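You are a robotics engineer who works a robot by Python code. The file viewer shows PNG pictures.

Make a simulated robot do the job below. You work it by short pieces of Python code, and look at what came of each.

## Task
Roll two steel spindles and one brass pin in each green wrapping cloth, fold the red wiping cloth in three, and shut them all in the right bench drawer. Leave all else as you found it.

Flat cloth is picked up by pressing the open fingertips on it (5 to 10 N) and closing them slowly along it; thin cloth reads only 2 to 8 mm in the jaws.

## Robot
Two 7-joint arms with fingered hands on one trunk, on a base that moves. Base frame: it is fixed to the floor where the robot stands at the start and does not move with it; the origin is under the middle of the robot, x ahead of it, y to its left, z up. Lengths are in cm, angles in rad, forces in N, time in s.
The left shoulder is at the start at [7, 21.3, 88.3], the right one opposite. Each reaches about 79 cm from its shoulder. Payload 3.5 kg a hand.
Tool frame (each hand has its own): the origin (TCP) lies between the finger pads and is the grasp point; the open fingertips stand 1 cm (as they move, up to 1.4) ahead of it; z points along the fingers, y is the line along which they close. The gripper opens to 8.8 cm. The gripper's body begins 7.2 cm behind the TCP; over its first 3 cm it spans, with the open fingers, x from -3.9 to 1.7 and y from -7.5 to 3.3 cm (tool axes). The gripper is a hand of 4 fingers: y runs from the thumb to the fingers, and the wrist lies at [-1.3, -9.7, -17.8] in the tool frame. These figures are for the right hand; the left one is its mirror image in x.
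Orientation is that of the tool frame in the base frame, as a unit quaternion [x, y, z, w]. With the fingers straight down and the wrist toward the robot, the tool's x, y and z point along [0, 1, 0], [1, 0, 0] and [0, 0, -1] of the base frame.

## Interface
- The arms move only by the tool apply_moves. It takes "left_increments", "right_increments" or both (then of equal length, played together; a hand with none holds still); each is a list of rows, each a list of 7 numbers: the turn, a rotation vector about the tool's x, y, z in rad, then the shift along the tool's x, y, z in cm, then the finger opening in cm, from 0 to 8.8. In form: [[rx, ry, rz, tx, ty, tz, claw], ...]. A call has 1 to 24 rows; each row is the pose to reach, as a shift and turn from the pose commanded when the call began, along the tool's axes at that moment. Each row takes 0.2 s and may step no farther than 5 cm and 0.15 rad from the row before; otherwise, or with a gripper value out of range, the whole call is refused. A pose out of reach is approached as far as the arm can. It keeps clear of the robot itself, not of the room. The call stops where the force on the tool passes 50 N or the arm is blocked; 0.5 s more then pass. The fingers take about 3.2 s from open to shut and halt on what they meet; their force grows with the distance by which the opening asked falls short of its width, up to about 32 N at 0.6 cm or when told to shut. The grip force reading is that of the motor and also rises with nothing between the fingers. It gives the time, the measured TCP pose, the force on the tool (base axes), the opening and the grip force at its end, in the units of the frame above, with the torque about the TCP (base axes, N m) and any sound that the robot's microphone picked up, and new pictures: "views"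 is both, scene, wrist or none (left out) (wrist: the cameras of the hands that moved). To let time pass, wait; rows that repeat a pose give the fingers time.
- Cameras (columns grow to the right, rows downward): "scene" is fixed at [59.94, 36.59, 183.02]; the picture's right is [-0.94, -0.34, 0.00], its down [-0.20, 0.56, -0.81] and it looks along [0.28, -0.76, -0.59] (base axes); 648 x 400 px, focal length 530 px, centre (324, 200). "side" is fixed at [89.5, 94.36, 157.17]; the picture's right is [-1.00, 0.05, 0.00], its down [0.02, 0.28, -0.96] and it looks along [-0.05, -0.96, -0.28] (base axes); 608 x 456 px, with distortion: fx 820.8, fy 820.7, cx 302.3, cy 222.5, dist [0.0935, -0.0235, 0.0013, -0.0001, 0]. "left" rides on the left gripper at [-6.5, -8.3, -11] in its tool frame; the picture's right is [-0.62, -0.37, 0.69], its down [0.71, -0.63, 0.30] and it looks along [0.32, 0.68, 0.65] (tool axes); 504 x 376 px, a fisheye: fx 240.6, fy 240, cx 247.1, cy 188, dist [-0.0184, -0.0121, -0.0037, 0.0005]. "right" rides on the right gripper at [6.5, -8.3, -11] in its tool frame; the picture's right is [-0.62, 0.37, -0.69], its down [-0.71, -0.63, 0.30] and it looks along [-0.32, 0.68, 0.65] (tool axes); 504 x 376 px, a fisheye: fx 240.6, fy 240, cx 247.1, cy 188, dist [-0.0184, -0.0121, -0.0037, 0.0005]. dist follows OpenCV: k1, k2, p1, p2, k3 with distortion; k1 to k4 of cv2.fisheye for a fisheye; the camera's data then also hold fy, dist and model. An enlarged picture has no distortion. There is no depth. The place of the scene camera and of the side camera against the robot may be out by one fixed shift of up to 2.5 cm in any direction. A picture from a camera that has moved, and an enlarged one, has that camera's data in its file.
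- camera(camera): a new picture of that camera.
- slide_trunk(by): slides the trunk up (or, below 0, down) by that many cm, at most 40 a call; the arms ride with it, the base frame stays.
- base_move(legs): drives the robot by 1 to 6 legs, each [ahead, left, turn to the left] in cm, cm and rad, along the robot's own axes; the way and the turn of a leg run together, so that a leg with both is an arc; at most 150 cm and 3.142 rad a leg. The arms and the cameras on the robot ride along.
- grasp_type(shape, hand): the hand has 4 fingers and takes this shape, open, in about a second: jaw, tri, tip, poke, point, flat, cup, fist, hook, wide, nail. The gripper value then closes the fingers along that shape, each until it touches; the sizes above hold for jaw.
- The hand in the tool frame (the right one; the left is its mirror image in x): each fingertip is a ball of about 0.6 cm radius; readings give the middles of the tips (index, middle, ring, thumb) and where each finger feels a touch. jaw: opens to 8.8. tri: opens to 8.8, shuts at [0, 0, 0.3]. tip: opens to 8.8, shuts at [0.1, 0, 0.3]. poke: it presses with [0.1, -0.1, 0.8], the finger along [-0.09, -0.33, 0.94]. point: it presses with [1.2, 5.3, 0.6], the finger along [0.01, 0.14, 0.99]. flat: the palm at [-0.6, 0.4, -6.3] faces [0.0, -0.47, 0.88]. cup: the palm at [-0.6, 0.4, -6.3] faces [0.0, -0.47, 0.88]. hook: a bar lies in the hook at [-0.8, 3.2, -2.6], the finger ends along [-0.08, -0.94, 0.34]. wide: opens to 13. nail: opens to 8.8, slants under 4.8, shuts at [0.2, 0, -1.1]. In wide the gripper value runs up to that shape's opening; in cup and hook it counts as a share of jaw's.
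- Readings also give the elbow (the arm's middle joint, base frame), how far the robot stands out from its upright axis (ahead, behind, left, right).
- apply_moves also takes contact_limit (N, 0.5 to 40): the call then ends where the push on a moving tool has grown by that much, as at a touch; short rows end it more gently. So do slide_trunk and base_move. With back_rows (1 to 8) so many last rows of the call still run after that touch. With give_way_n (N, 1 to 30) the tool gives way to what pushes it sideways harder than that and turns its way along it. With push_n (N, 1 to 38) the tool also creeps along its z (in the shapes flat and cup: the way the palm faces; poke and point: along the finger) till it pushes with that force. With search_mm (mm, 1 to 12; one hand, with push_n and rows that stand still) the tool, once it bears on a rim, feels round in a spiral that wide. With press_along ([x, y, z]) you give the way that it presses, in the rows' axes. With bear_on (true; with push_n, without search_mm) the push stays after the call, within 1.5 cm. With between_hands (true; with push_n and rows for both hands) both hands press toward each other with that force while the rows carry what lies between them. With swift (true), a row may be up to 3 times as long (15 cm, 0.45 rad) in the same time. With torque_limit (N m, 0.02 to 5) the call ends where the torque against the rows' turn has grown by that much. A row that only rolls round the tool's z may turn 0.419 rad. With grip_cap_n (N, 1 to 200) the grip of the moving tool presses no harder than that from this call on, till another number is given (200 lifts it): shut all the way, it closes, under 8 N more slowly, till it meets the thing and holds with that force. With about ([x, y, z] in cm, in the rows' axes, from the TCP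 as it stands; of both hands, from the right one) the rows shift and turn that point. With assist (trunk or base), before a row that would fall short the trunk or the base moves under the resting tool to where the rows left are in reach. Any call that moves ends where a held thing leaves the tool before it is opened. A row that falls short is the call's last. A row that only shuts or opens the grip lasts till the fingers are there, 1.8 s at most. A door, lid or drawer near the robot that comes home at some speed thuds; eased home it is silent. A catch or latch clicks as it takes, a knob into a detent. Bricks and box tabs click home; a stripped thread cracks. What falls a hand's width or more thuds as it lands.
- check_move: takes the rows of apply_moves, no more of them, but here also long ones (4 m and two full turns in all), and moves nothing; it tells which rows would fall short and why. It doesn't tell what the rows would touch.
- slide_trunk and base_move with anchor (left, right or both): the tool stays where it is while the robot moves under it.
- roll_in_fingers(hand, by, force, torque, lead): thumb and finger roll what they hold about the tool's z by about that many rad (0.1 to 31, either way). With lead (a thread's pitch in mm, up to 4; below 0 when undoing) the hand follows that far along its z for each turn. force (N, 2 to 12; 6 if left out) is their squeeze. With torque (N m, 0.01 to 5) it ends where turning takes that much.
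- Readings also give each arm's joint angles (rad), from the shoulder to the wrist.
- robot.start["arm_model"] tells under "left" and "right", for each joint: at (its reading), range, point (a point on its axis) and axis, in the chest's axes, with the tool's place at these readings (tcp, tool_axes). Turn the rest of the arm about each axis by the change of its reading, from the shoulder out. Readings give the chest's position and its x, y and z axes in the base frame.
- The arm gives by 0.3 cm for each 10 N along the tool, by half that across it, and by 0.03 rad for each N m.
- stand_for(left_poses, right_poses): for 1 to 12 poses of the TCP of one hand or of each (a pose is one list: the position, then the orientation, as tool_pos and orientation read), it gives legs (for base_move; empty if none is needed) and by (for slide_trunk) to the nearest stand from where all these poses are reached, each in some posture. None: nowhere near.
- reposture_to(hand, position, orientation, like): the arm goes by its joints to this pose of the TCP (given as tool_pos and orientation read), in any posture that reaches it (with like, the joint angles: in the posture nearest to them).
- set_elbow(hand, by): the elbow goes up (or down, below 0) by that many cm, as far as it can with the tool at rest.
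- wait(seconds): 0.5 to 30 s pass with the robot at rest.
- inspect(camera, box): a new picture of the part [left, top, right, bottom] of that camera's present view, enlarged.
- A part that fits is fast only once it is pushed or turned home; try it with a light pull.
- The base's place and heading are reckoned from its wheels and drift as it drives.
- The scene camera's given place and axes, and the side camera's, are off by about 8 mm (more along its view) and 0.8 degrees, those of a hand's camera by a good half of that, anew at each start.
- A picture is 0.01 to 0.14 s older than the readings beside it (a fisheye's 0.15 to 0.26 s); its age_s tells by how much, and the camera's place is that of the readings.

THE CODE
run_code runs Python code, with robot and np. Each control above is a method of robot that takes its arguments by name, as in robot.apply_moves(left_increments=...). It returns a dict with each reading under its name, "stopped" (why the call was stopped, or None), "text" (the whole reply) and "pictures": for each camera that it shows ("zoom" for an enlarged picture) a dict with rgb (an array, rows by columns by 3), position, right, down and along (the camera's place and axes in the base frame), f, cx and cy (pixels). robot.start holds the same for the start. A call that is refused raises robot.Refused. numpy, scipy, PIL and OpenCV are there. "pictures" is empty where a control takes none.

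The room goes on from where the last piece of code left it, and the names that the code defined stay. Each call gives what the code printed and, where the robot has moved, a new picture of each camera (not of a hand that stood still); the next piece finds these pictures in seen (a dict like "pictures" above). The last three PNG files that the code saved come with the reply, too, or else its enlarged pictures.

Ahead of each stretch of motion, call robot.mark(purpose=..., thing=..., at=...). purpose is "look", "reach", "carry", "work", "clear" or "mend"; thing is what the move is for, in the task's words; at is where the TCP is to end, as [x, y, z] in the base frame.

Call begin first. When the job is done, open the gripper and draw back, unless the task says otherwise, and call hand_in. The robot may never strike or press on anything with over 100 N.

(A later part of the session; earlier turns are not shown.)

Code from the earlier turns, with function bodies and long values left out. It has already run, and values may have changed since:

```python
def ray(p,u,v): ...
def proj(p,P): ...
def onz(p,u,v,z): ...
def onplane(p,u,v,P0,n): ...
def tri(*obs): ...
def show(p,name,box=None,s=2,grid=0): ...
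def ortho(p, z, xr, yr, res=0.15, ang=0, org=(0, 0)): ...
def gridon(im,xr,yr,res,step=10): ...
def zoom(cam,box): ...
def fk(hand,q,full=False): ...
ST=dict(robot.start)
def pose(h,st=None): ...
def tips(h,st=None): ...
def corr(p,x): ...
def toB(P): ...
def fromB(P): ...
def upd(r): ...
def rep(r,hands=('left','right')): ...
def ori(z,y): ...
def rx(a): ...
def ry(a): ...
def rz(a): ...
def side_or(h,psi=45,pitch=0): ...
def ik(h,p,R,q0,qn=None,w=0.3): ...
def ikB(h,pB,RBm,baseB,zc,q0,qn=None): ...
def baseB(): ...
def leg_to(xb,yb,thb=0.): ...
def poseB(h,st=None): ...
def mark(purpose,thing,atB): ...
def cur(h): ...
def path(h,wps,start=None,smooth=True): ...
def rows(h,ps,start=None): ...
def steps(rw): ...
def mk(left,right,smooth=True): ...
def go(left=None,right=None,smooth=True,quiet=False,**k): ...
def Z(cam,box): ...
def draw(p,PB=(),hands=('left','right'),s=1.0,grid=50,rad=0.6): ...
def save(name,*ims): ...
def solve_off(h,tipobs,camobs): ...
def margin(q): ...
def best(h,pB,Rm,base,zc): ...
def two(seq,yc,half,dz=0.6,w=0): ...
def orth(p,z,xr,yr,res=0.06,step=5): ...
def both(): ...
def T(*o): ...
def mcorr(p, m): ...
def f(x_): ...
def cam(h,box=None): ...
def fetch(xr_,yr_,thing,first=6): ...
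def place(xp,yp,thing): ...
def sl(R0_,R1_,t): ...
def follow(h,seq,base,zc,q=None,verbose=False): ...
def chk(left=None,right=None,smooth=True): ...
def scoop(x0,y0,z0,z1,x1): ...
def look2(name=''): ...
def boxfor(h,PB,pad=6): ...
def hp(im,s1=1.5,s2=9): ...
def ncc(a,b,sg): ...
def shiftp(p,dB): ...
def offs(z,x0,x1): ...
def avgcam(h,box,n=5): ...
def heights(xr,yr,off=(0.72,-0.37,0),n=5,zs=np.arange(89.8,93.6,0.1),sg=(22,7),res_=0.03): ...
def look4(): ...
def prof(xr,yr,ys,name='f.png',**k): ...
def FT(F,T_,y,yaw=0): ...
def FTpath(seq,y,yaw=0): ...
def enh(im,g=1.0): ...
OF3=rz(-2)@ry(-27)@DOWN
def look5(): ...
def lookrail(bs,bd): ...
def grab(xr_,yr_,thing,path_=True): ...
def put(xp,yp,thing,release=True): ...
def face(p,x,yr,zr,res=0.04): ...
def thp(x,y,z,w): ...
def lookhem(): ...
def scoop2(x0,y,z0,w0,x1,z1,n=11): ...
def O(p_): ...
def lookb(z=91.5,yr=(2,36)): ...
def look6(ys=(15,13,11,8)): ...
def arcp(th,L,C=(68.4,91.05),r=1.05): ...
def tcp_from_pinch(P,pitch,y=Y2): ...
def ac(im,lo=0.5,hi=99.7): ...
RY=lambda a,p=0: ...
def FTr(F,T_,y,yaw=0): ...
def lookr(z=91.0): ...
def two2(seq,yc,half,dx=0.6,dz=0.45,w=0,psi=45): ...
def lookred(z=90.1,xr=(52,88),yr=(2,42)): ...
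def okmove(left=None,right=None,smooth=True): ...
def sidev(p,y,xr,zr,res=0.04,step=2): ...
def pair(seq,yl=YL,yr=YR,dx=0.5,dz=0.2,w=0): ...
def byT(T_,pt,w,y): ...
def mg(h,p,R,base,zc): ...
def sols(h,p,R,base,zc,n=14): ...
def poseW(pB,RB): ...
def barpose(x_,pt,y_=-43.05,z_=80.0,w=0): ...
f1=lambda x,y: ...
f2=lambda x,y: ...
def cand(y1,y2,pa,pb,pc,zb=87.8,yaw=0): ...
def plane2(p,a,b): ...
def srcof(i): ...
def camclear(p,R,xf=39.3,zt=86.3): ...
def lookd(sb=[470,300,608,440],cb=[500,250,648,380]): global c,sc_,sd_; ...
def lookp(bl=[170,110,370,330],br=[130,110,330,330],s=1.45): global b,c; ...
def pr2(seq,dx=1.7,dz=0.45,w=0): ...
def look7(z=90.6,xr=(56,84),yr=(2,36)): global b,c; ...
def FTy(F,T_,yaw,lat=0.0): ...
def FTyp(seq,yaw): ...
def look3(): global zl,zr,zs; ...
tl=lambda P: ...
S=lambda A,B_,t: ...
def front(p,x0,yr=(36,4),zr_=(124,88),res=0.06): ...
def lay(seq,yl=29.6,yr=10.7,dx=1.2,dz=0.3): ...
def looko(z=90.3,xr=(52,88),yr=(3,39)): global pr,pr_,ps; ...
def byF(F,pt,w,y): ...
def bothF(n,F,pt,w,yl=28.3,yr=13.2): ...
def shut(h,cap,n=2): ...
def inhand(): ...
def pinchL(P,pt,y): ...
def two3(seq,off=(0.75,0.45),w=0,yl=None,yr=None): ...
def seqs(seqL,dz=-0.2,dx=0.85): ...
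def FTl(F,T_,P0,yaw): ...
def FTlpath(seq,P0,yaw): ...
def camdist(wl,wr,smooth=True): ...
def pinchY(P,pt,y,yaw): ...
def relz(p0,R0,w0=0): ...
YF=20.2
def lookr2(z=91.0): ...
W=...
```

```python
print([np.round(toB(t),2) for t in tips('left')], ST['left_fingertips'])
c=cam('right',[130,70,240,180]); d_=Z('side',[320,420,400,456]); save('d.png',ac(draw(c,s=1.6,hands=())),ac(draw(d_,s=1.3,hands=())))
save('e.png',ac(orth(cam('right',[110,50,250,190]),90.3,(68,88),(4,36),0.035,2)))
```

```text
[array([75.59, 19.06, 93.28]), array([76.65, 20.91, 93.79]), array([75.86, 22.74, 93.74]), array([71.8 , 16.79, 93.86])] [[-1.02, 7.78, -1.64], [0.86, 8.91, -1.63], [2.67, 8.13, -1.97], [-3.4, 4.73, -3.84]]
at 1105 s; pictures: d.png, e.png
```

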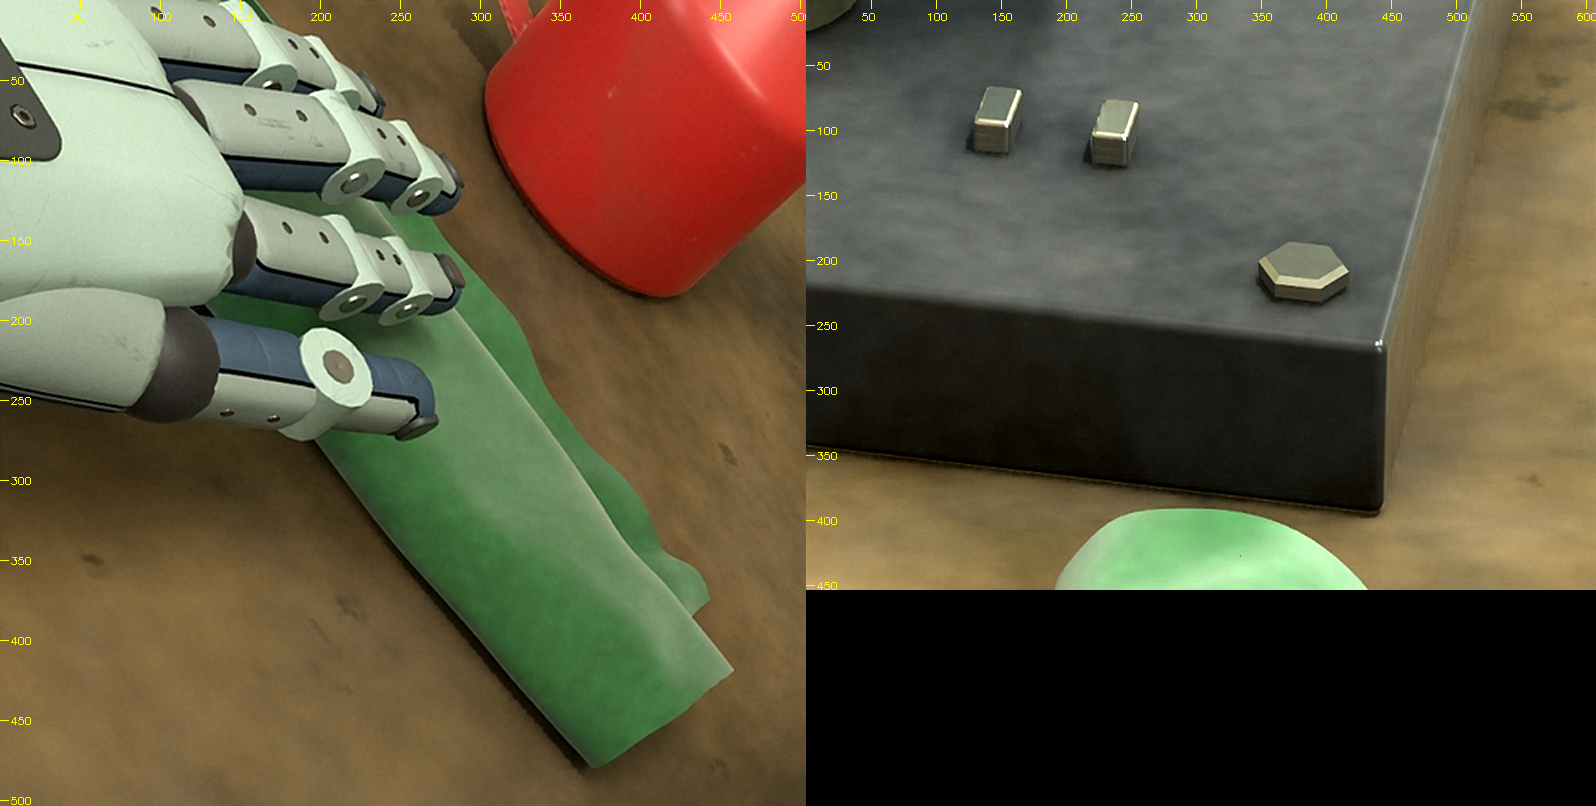

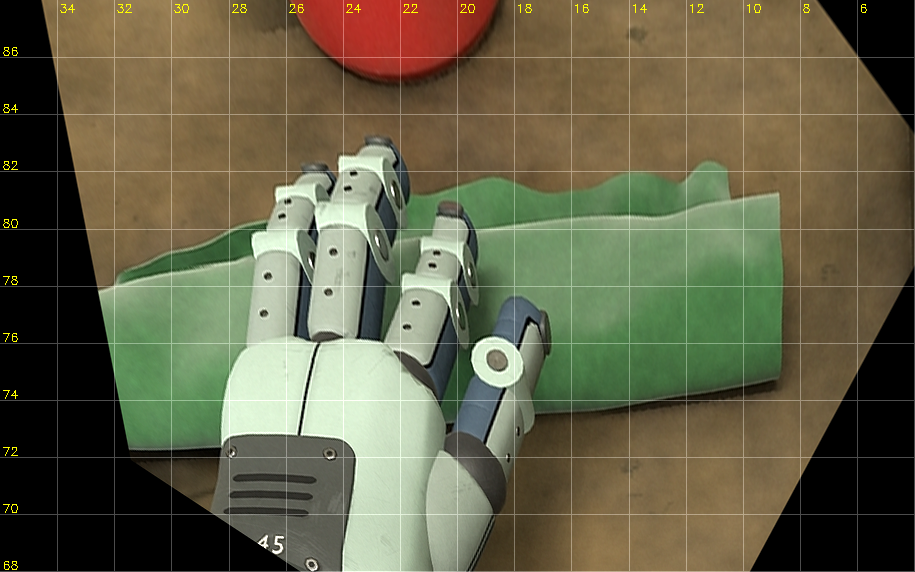

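```python
mark('work','green wrapping cloth',(76.6,YF+0.6,86.6))
W=[(2,(69.2,YF+0.2,86.6),OF3,8.8),(9,(76.6,YF+0.7,86.55),OF3,8.8),(2,(76.3,YF+0.7,89.0),OF3,8.8)]
W2=[(3,(72.0,23.0,93.0),sl(OF3,RY(-20,0),0.2),8.8),(7,(64.0,36.0,101.0),RY(-25,-5),8.8)]
if okmove(W+W2,None,False):
    r=go(left=W,smooth=False)
    mark('clear','green wrapping cloth',(64,36,101))
    r=go(left=W2)
    looko(91.0,(66,90),(3,37))
```

```text
t 1108.3 stopped: None
left B [76.26 20.85 88.96] z [ 0.45 -0.02 -0.89] y [ 0.89 -0.04  0.45] F [ 1.11  0.12 -0.1 ] w 8.06 gf 0.0 q [ 1.45  0.09  0.96  1.35  0.39  1.02 -0.62]
t 1111.4 stopped: None
left B [ 64.    36.06 100.88] z [ 0.08 -0.04 -1.  ] y [ 0.9  -0.42  0.09] F [1.25 0.36 0.4 ] w 8.06 gf 0.1 q [ 1.89  0.9   1.08  2.12  0.68  0.43 -0.94]
at 1111 s; pictures: scene, left, side, d.png, e.png
```

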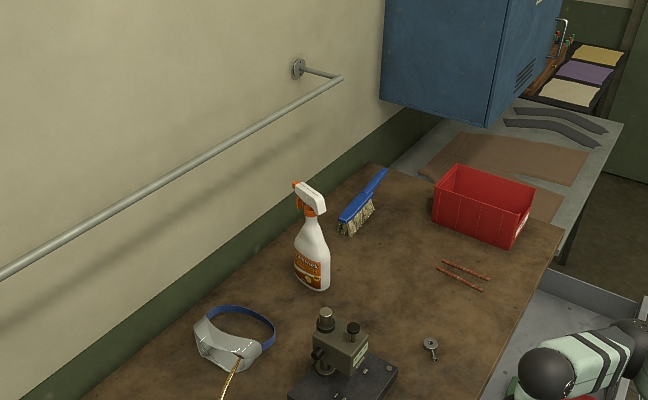

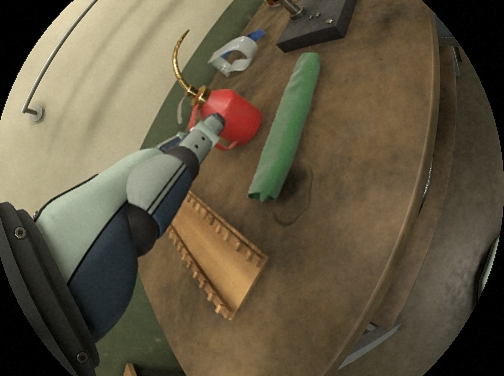

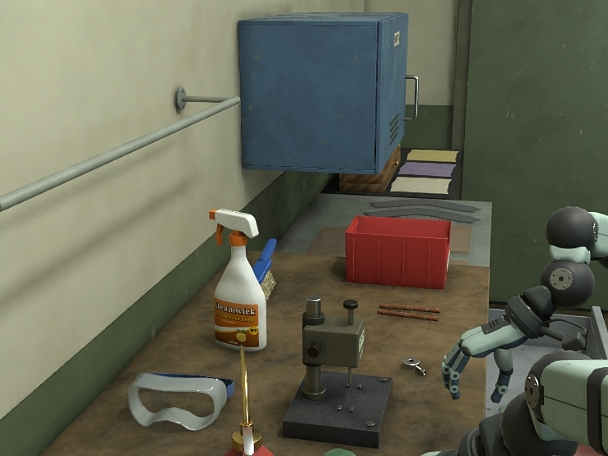

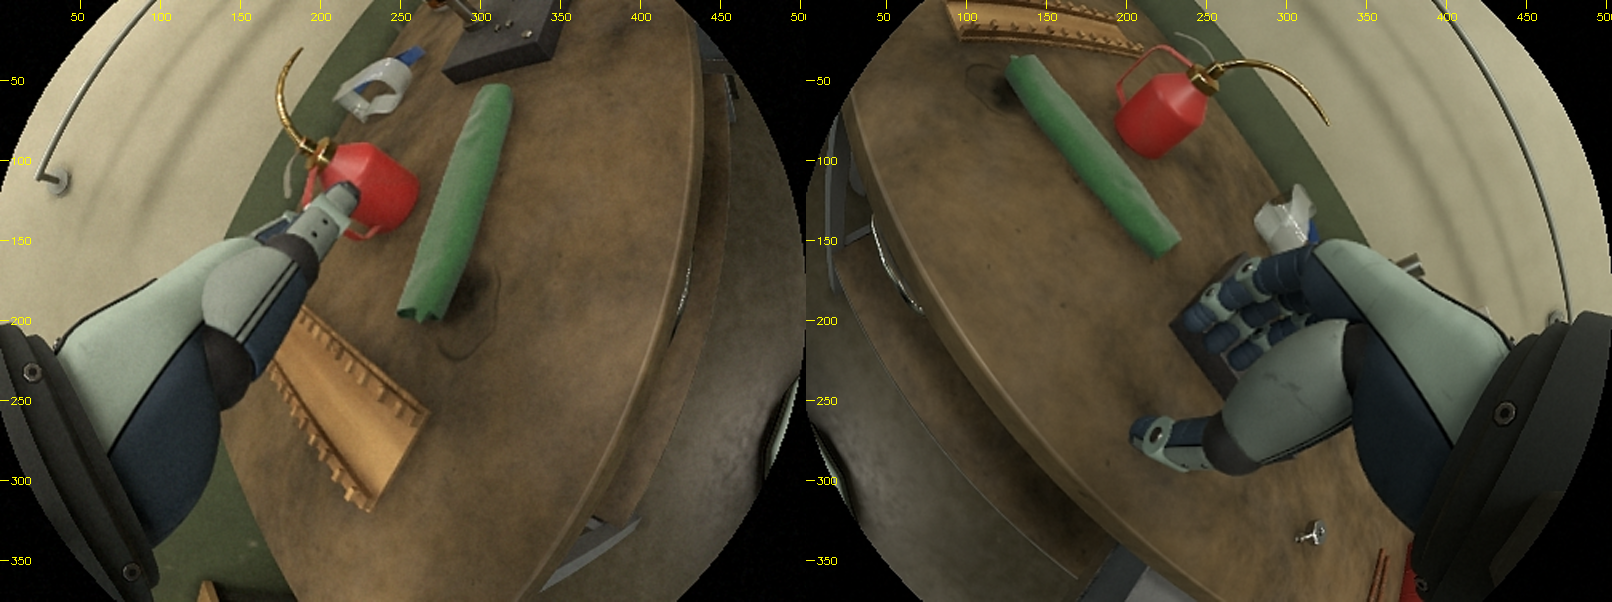

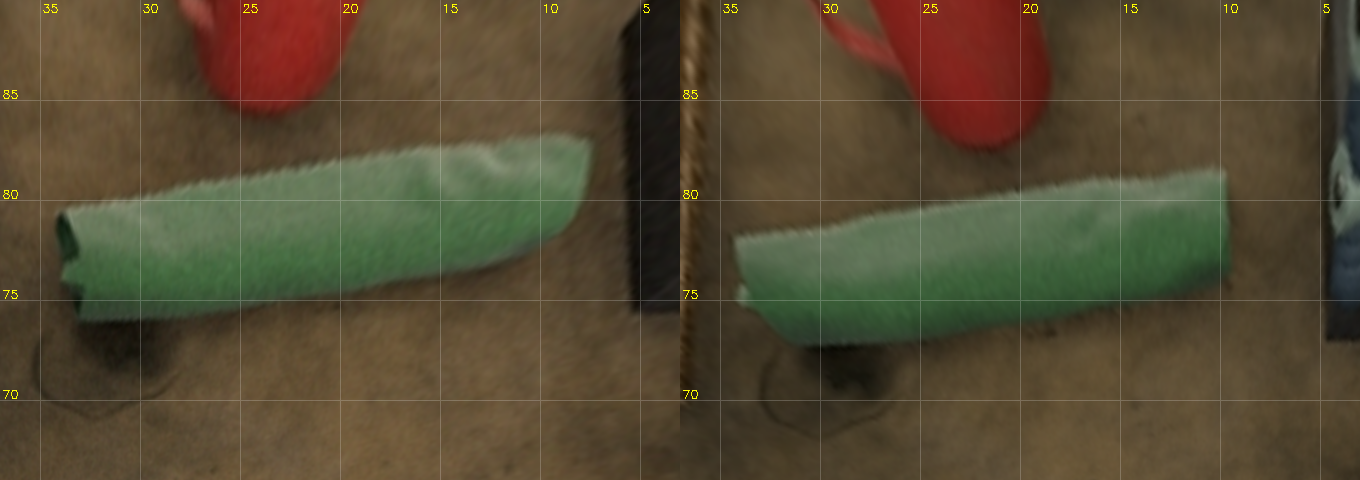

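```python
zl=cam('left',[210,40,370,210]); zr=cam('right',[100,20,260,180])
save('d.png',ac(draw(zl,s=1.7,hands=())),ac(draw(zr,s=1.7,hands=())))
zl2=cam('left',[235,165,295,215]); zr2=cam('right',[195,120,245,170])
save('e.png',ac(draw(zl2,s=1.4,hands=())),ac(draw(zr2,s=1.4,hands=())))
save('f.png',ac(orth(zl,91.3,(70,88),(5,37),0.04,2)),ac(orth(zr,91.3,(70,88),(5,37),0.04,2)))
print(toB(zl['position']),toB(zr['position']))
```

```text
[ 53.21  34.17 110.81] [ 51.31   9.43 111.45]
at 1111 s; pictures: d.png, e.png, f.png
```

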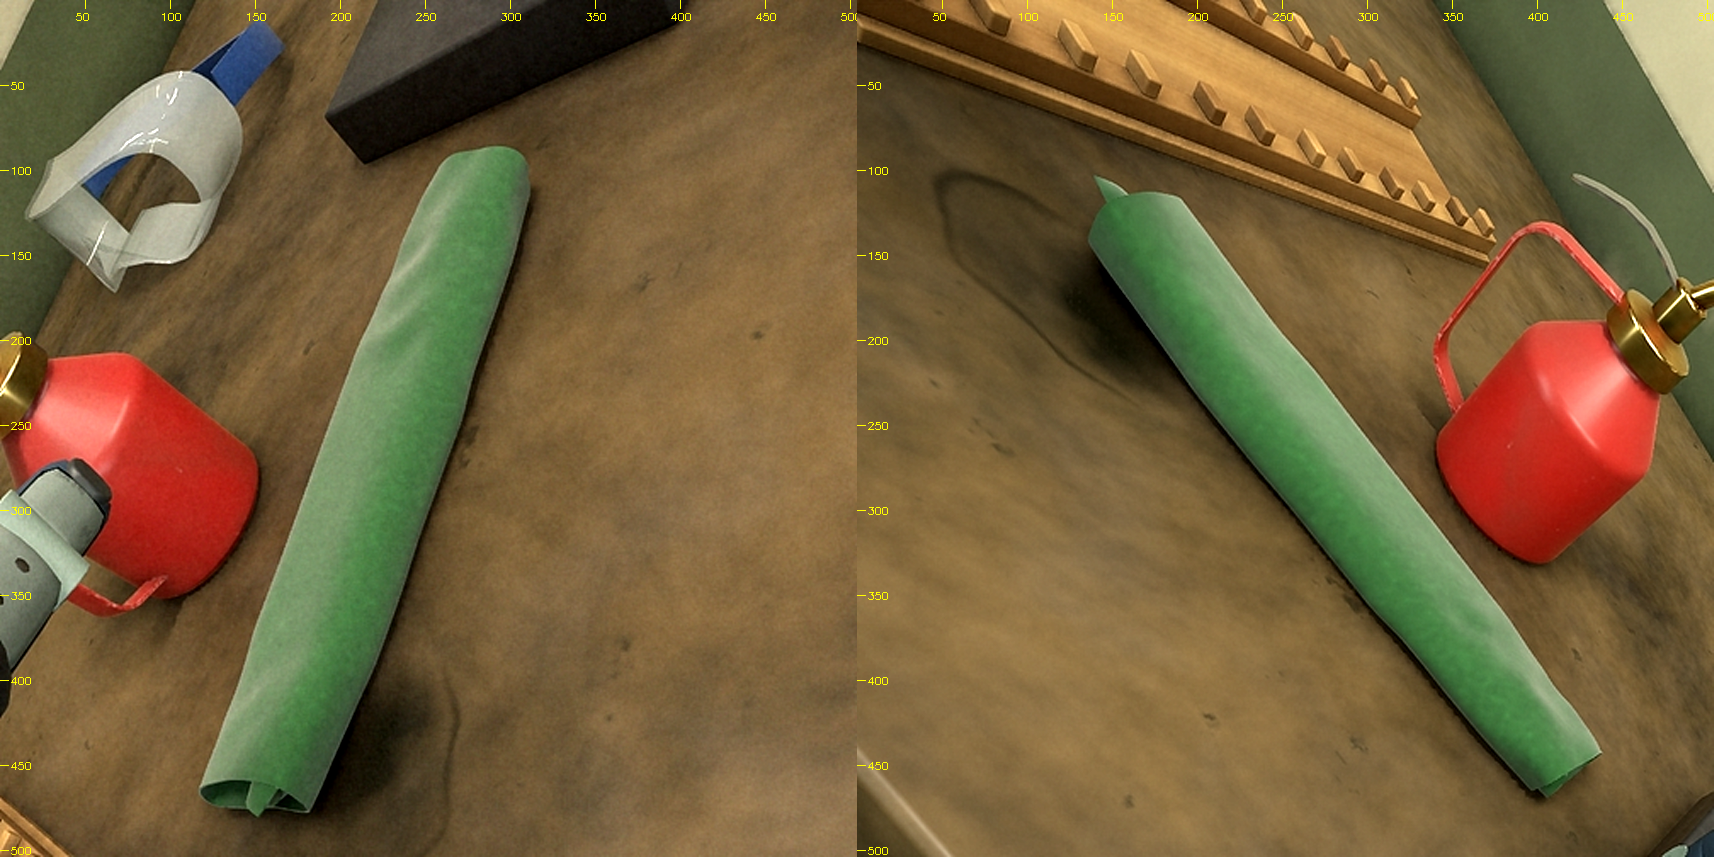

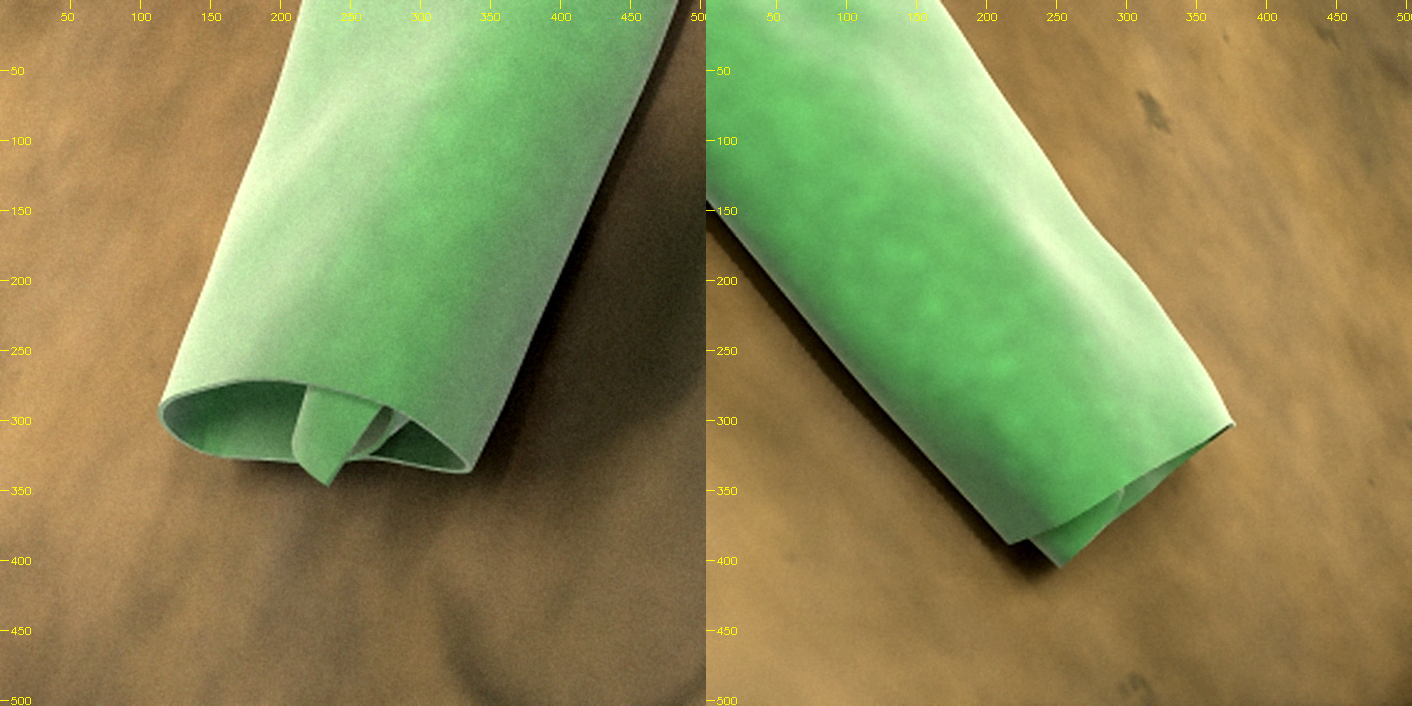

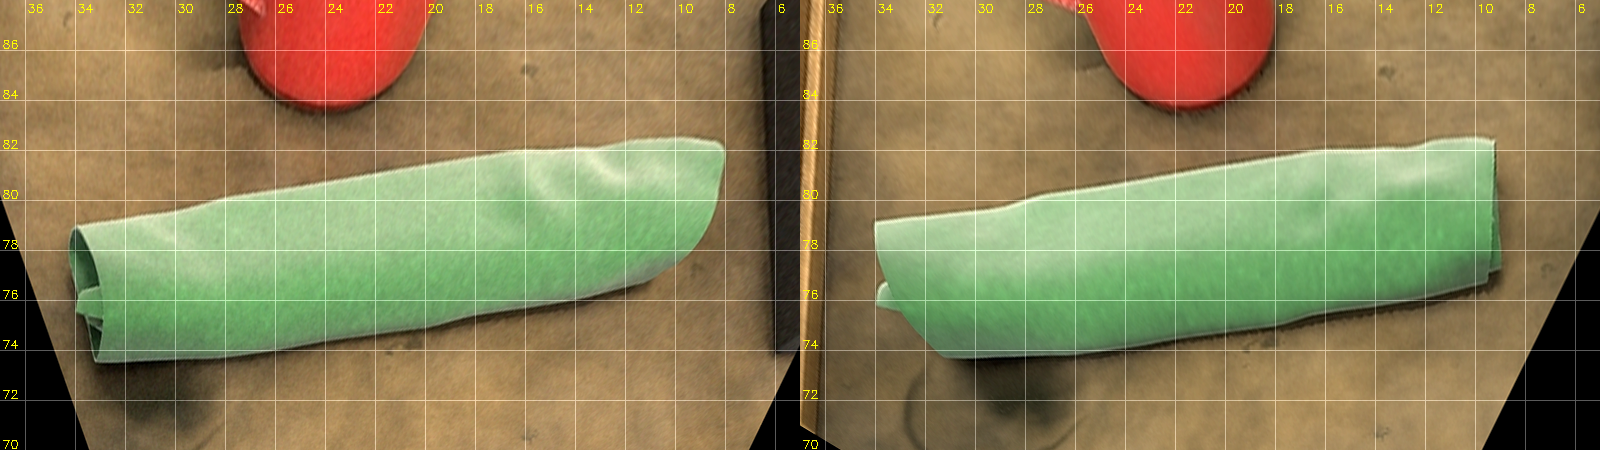

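```python
G=np.array([77.6,21.7])
wr=[(6,(71.0,14.0,101.0),RY(10,-3),7.2),(5,(G[0]-0.4,G[1]-0.3,97.0),RY(9,0),7.2),(2,(G[0],G[1],94.6),RY(9,0),7.2)]
wl=[(8,(60.0,44.0,103.0),RY(-35,-5),8.8),(5,None,None,8.8)]
chk(wl+[(4,None,None,8.8)],wr+[(4,(G[0],G[1],90.8),RY(9,0),7.2)]); print(camdist(wl,wr))
print(best('right',(G[0],G[1],91),RY(9,0),baseB(),125.15))
```

```text
{'left_increments': (17, (1.8, 0.022)), 'right_increments': (17, (2.53, 0.011))} ['every row is in reach']
[24.9 25.3 25.8 26.2 26.6 26.9 26.9 26.7 26.3 26.3 26.5 26.8 27.2]
(np.float64(0.1611177428107502), array([ 1.77, -0.24,  0.41,  1.06,  0.38, -0.03, -0.11]), np.float64(0.0001453277261891519))
at 1111 s; pictures: scene, side
```

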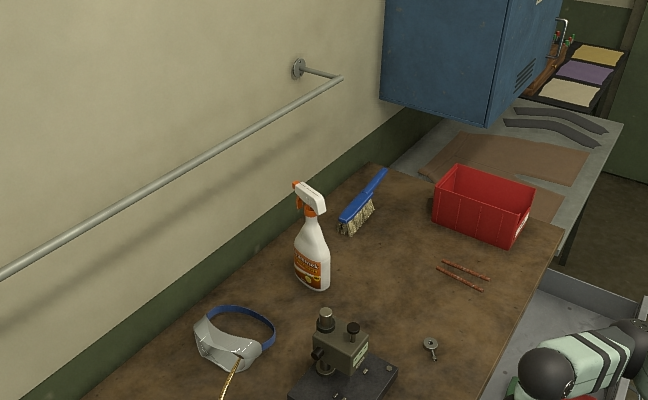

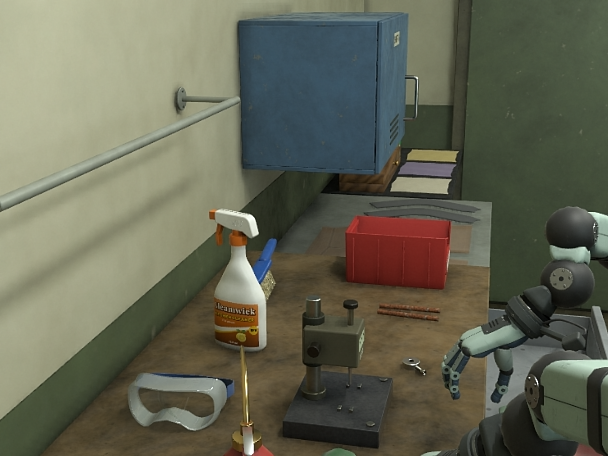

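```python
mark('reach','green wrapping cloth roll (second)',(G[0],G[1],91.0))
r=go(wl,wr)
print([np.round(toB(t),2) for t in tips('right')])
zr=cam('right'); zl=cam('left',[220,30,380,190])
save('d.png',draw(zr,s=1.6,hands=()),ac(draw(zl,s=1.4,hands=())))
save('e.png',ac(orth(zr,91.6,(68,90),(5,37),0.035,2)))
print(toB(zr['position']))
```

```text
t 1115.1 stopped: None
left B [ 60.    43.92 103.07] z [ 0.07 -0.04 -1.  ] y [ 0.82 -0.57  0.08] F [ 1.12  0.43 -0.1 ] w 8.06 gf 0.0 q [ 2.03  1.27  1.05  2.2   0.73  0.16 -1.31]
right B [77.56 21.62 94.66] z [-0.  0. -1.] y [ 0.99  0.16 -0.  ] F [-0.4  -0.43 -0.6 ] w 7.28 gf 0.0 q [ 1.42  0.11  1.59  1.03  0.96  0.54 -1.  ]
[array([81.52, 22.76, 94.22]), array([81.85, 21.33, 94.25]), array([82.09, 19.99, 94.67]), array([73.44, 20.91, 94.41])]
[ 68.32  26.69 105.64]
at 1115 s; pictures: scene, right, left, side, d.png, e.png
```

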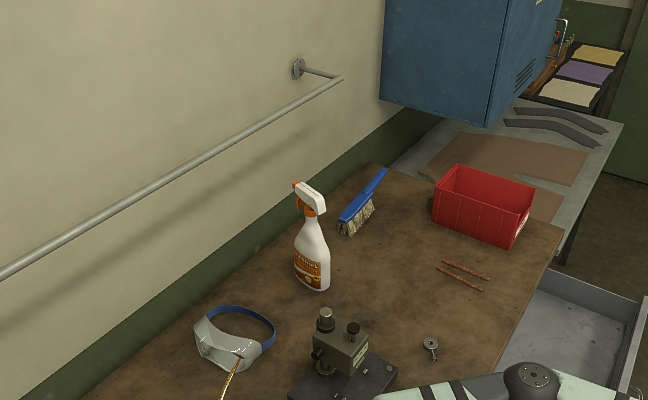

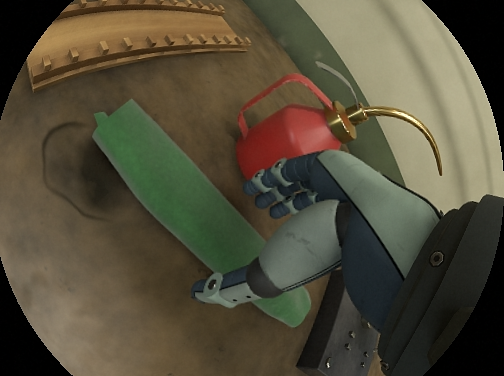

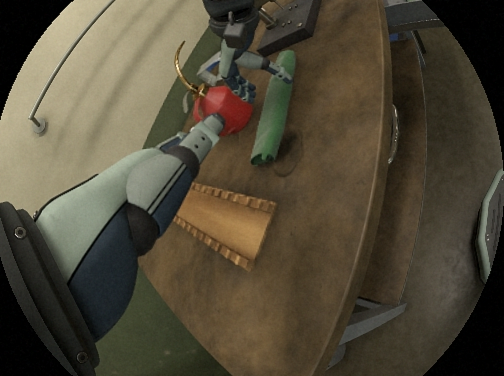

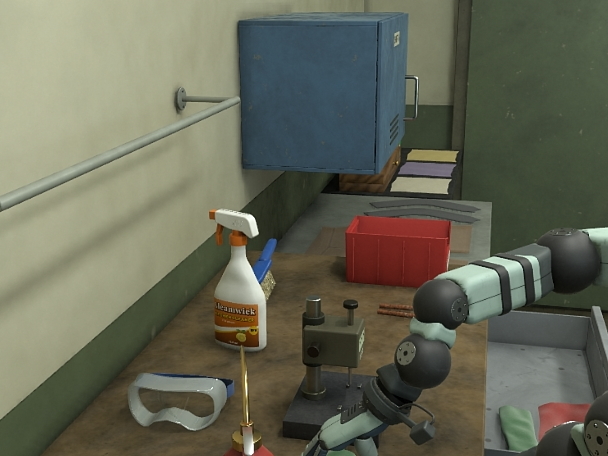

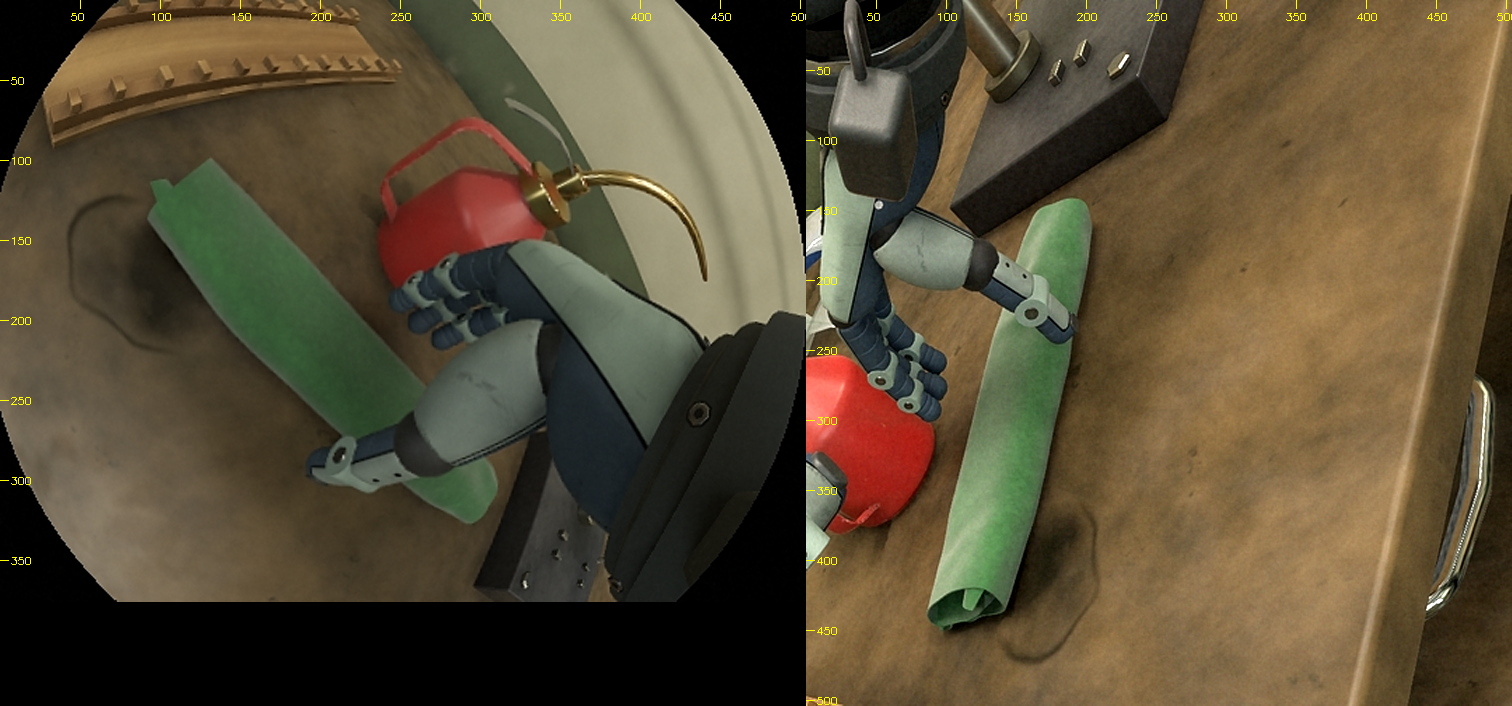

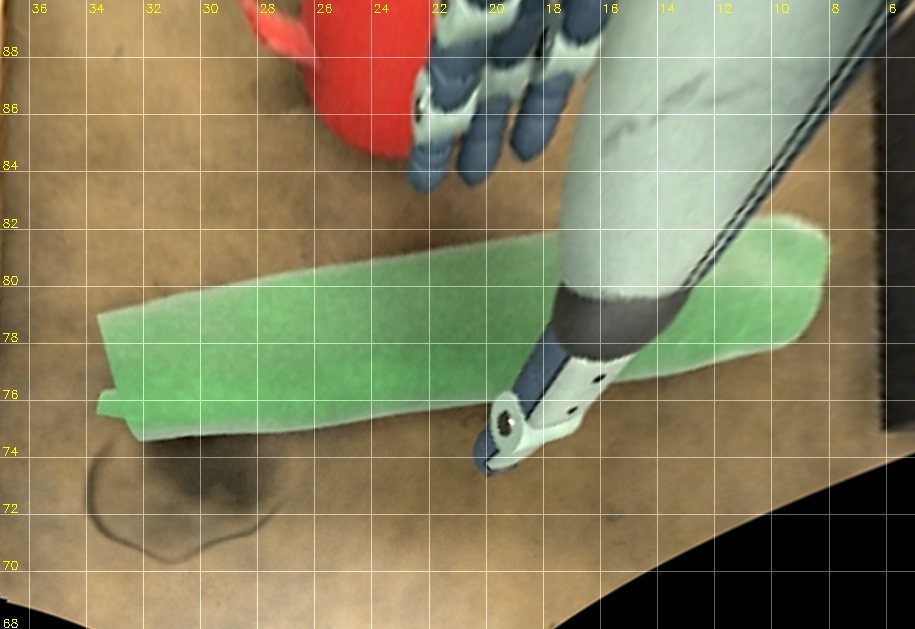

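```python
G=np.array([78.5,21.7]); RG=RY(9,-1)
mark('reach','green wrapping cloth roll (second)',(G[0],G[1],91.0))
r=go(right=[(2,(G[0],G[1],92.6),RG,7.3),(4,(G[0],G[1],90.6),RG,7.3)],smooth=False,contact_limit=4.5)
print([np.round(toB(t),2) for t in tips('right')])
zr=cam('right',[120,100,340,330]); zl=cam('left',[220,50,320,150])
save('d.png',ac(draw(zr,s=1.5,hands=())),ac(draw(zl,s=1.5,hands=())))
```

```text
t 1117.6 stopped: stopped in row 6 (right hand): the force on the tool changed by as much as was asked; the commanded pose now lies on the row's line, as far along as the tool got
right B [78.61 21.67 90.9 ] z [ 0.02  0.   -1.  ] y [0.99 0.15 0.02] F [-1.   -1.23  0.1 ] w 7.41 gf 0.1 q [ 1.37  0.07  1.52  0.92  0.82  0.51 -1.07]
right_touch [None, [-0.79, 4.44, 1.0], None, [0.01, -4.48, 0.94]]
['right_touch: [-, [-0.79, 4.44, 1.0], -, [0.01, -4.48, 0.94]]']
[array([82.78, 22.8 , 90.53]), array([82.91, 21.36, 90.56]), array([83.21, 20.08, 91.  ]), array([74.41, 21.03, 90.59])]
at 1118 s; pictures: scene, right, side, d.png
```

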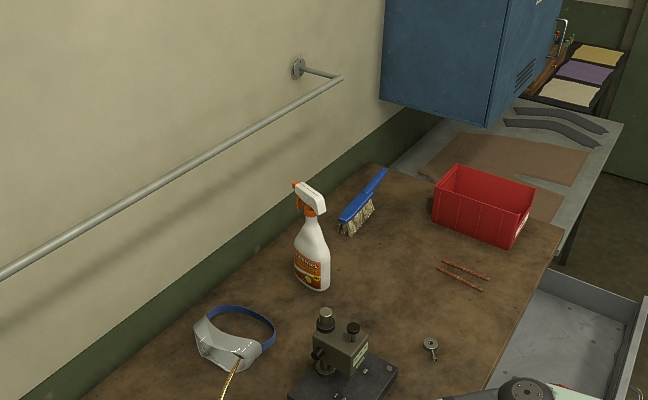

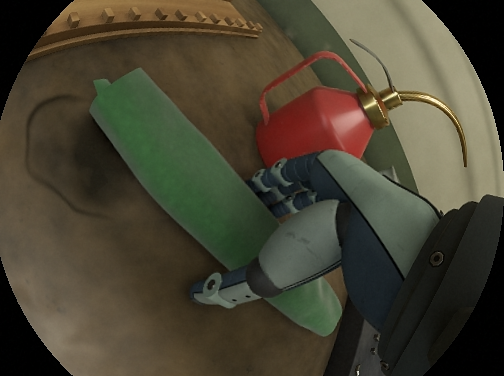

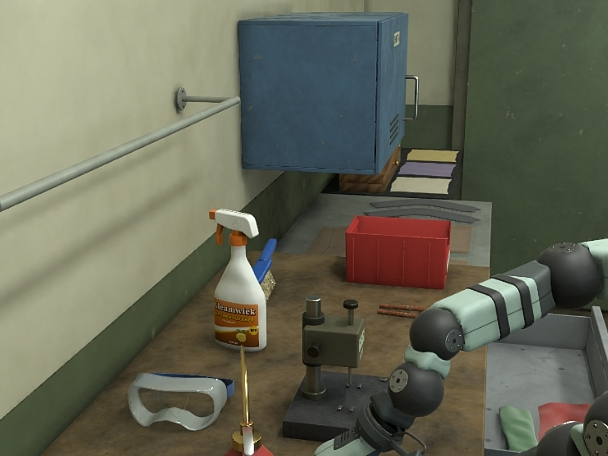

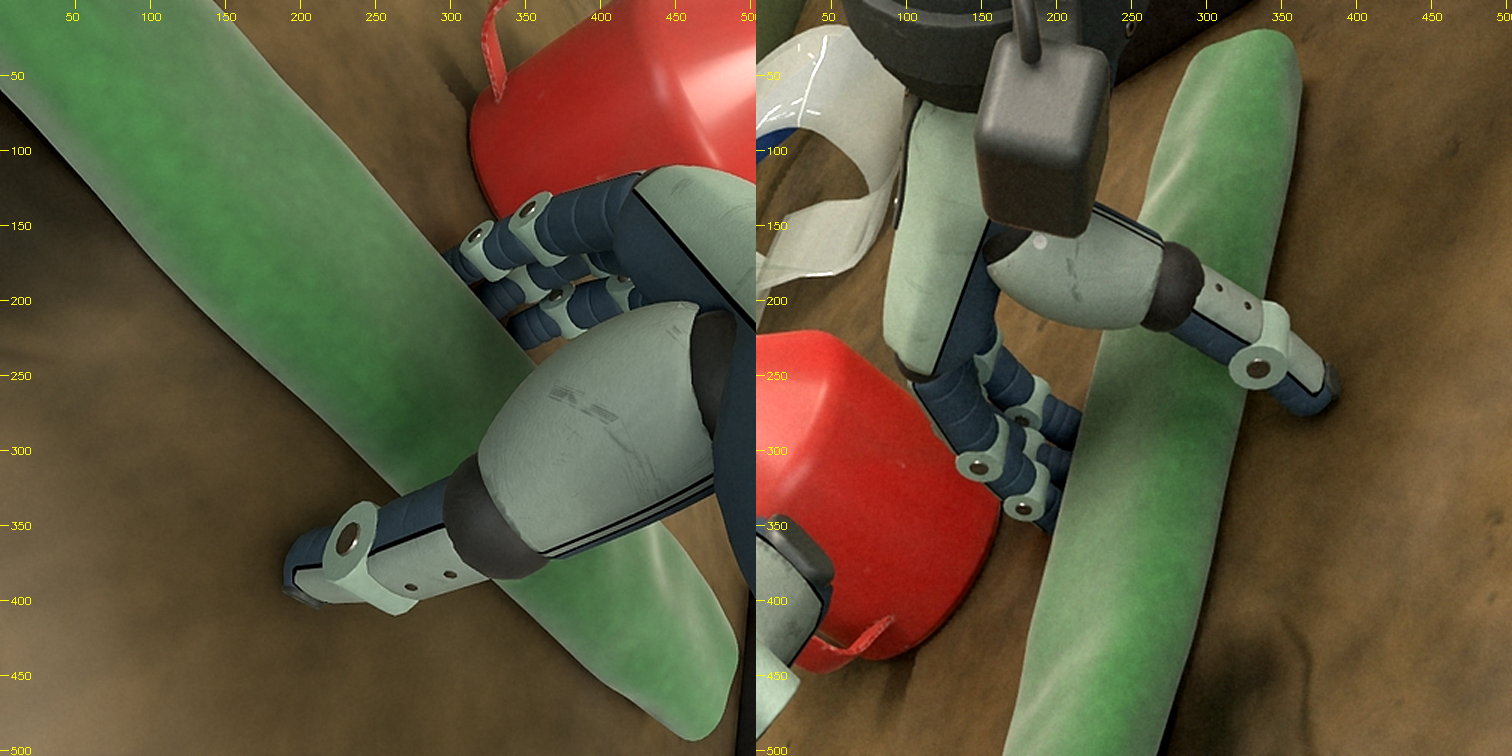

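```python
r=upd(robot.apply_moves(right_increments=[[0,0,0,0,0,0.15,0]]*4,grip_cap_n=200)); rep(r,['right'])
if ST['right_grip_force']<25:
    r=upd(robot.apply_moves(right_increments=[[0]*7]*3,grip_cap_n=200)); rep(r,['right'])
print(ST['right_fingertips'], r.get('right_touch'))
zr=cam('right',[120,100,340,330]); zl=cam('left',[220,50,320,150])
save('d.png',ac(draw(zr,s=1.5,hands=())),ac(draw(zl,s=1.5,hands=())))
```

```text
t 1118.9 stopped: None
right B [78.58 21.66 90.97] z [ 0.01  0.   -1.  ] y [0.99 0.15 0.01] F [-0.48 -0.87  4.2 ] w 5.41 gf 0.0 q [ 1.37  0.07  1.52  0.92  0.82  0.5  -1.07]
right_touch [None, None, None, [0.26, -3.96, 0.95]]
t 1120.2 stopped: None
right B [78.74 21.66 91.  ] z [ 0.02  0.   -1.  ] y [0.99 0.15 0.02] F [ 2.2 -0.4  2.7] w 4.49 gf 0.1 q [ 1.37  0.07  1.51  0.92  0.81  0.51 -1.07]
right_touch [[0.61, 1.69, 0.32], [-0.71, 1.98, 1.11], None, None]
[[0.44, 2.31, 0.38], [-0.91, 2.19, 0.42], [-2.29, 1.96, 0.05], [0.1, -3.98, 0.23]] [[0.61, 1.69, 0.32], [-0.71, 1.98, 1.11], None, None]
at 1120 s; pictures: scene, right, side, d.png
```

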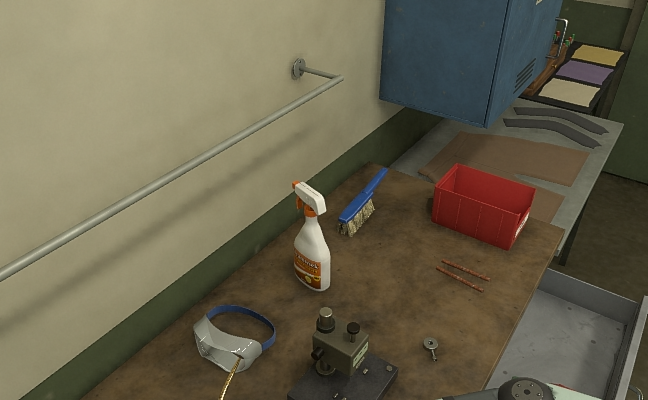

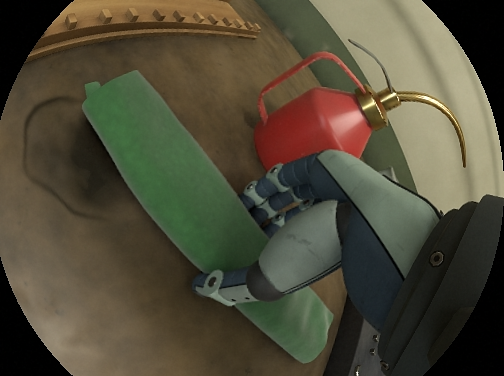

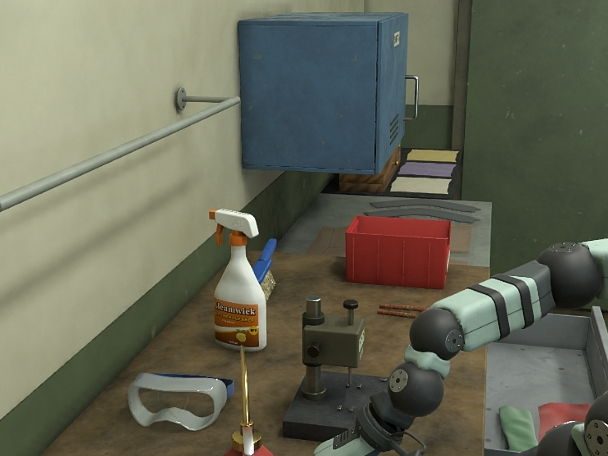

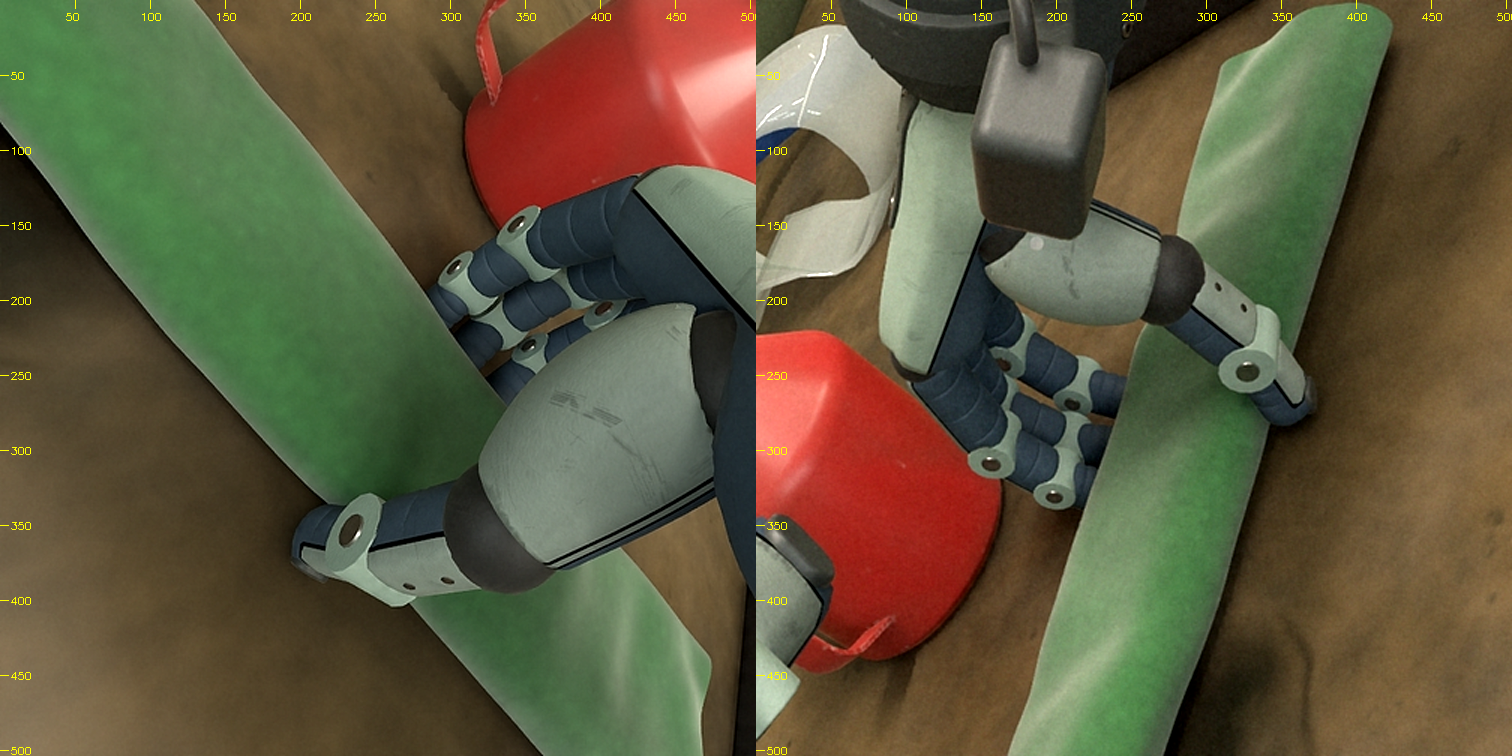

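```python
r=upd(robot.apply_moves(right_increments=[[0]*7]*3,grip_cap_n=200)); rep(r,['right'])
print(ST['right_fingertips'], r.get('right_touch'))
zr=cam('right',[120,100,340,330]); zl=cam('left',[220,50,320,150])
save('d.png',ac(draw(zr,s=1.5,hands=())),ac(draw(zl,s=1.5,hands=())))
```

```text
t 1121.3 stopped: None
right B [78.61 21.67 90.92] z [ 0.02  0.   -1.  ] y [0.99 0.15 0.02] F [-0.22 -0.69  2.7 ] w 4.08 gf 31.9 q [ 1.37  0.07  1.52  0.92  0.82  0.51 -1.07]
right_touch [[0.31, 1.78, 0.17], [-0.67, 1.75, 0.74], None, [0.21, -3.68, 0.43]]
[[0.2, 2.06, 0.38], [-1.05, 1.98, 0.35], [-2.48, 1.78, -0.04], [0.24, -3.69, 0.3]] [[0.31, 1.78, 0.17], [-0.67, 1.75, 0.74], None, [0.21, -3.68, 0.43]]
at 1121 s; pictures: scene, right, side, d.png
```

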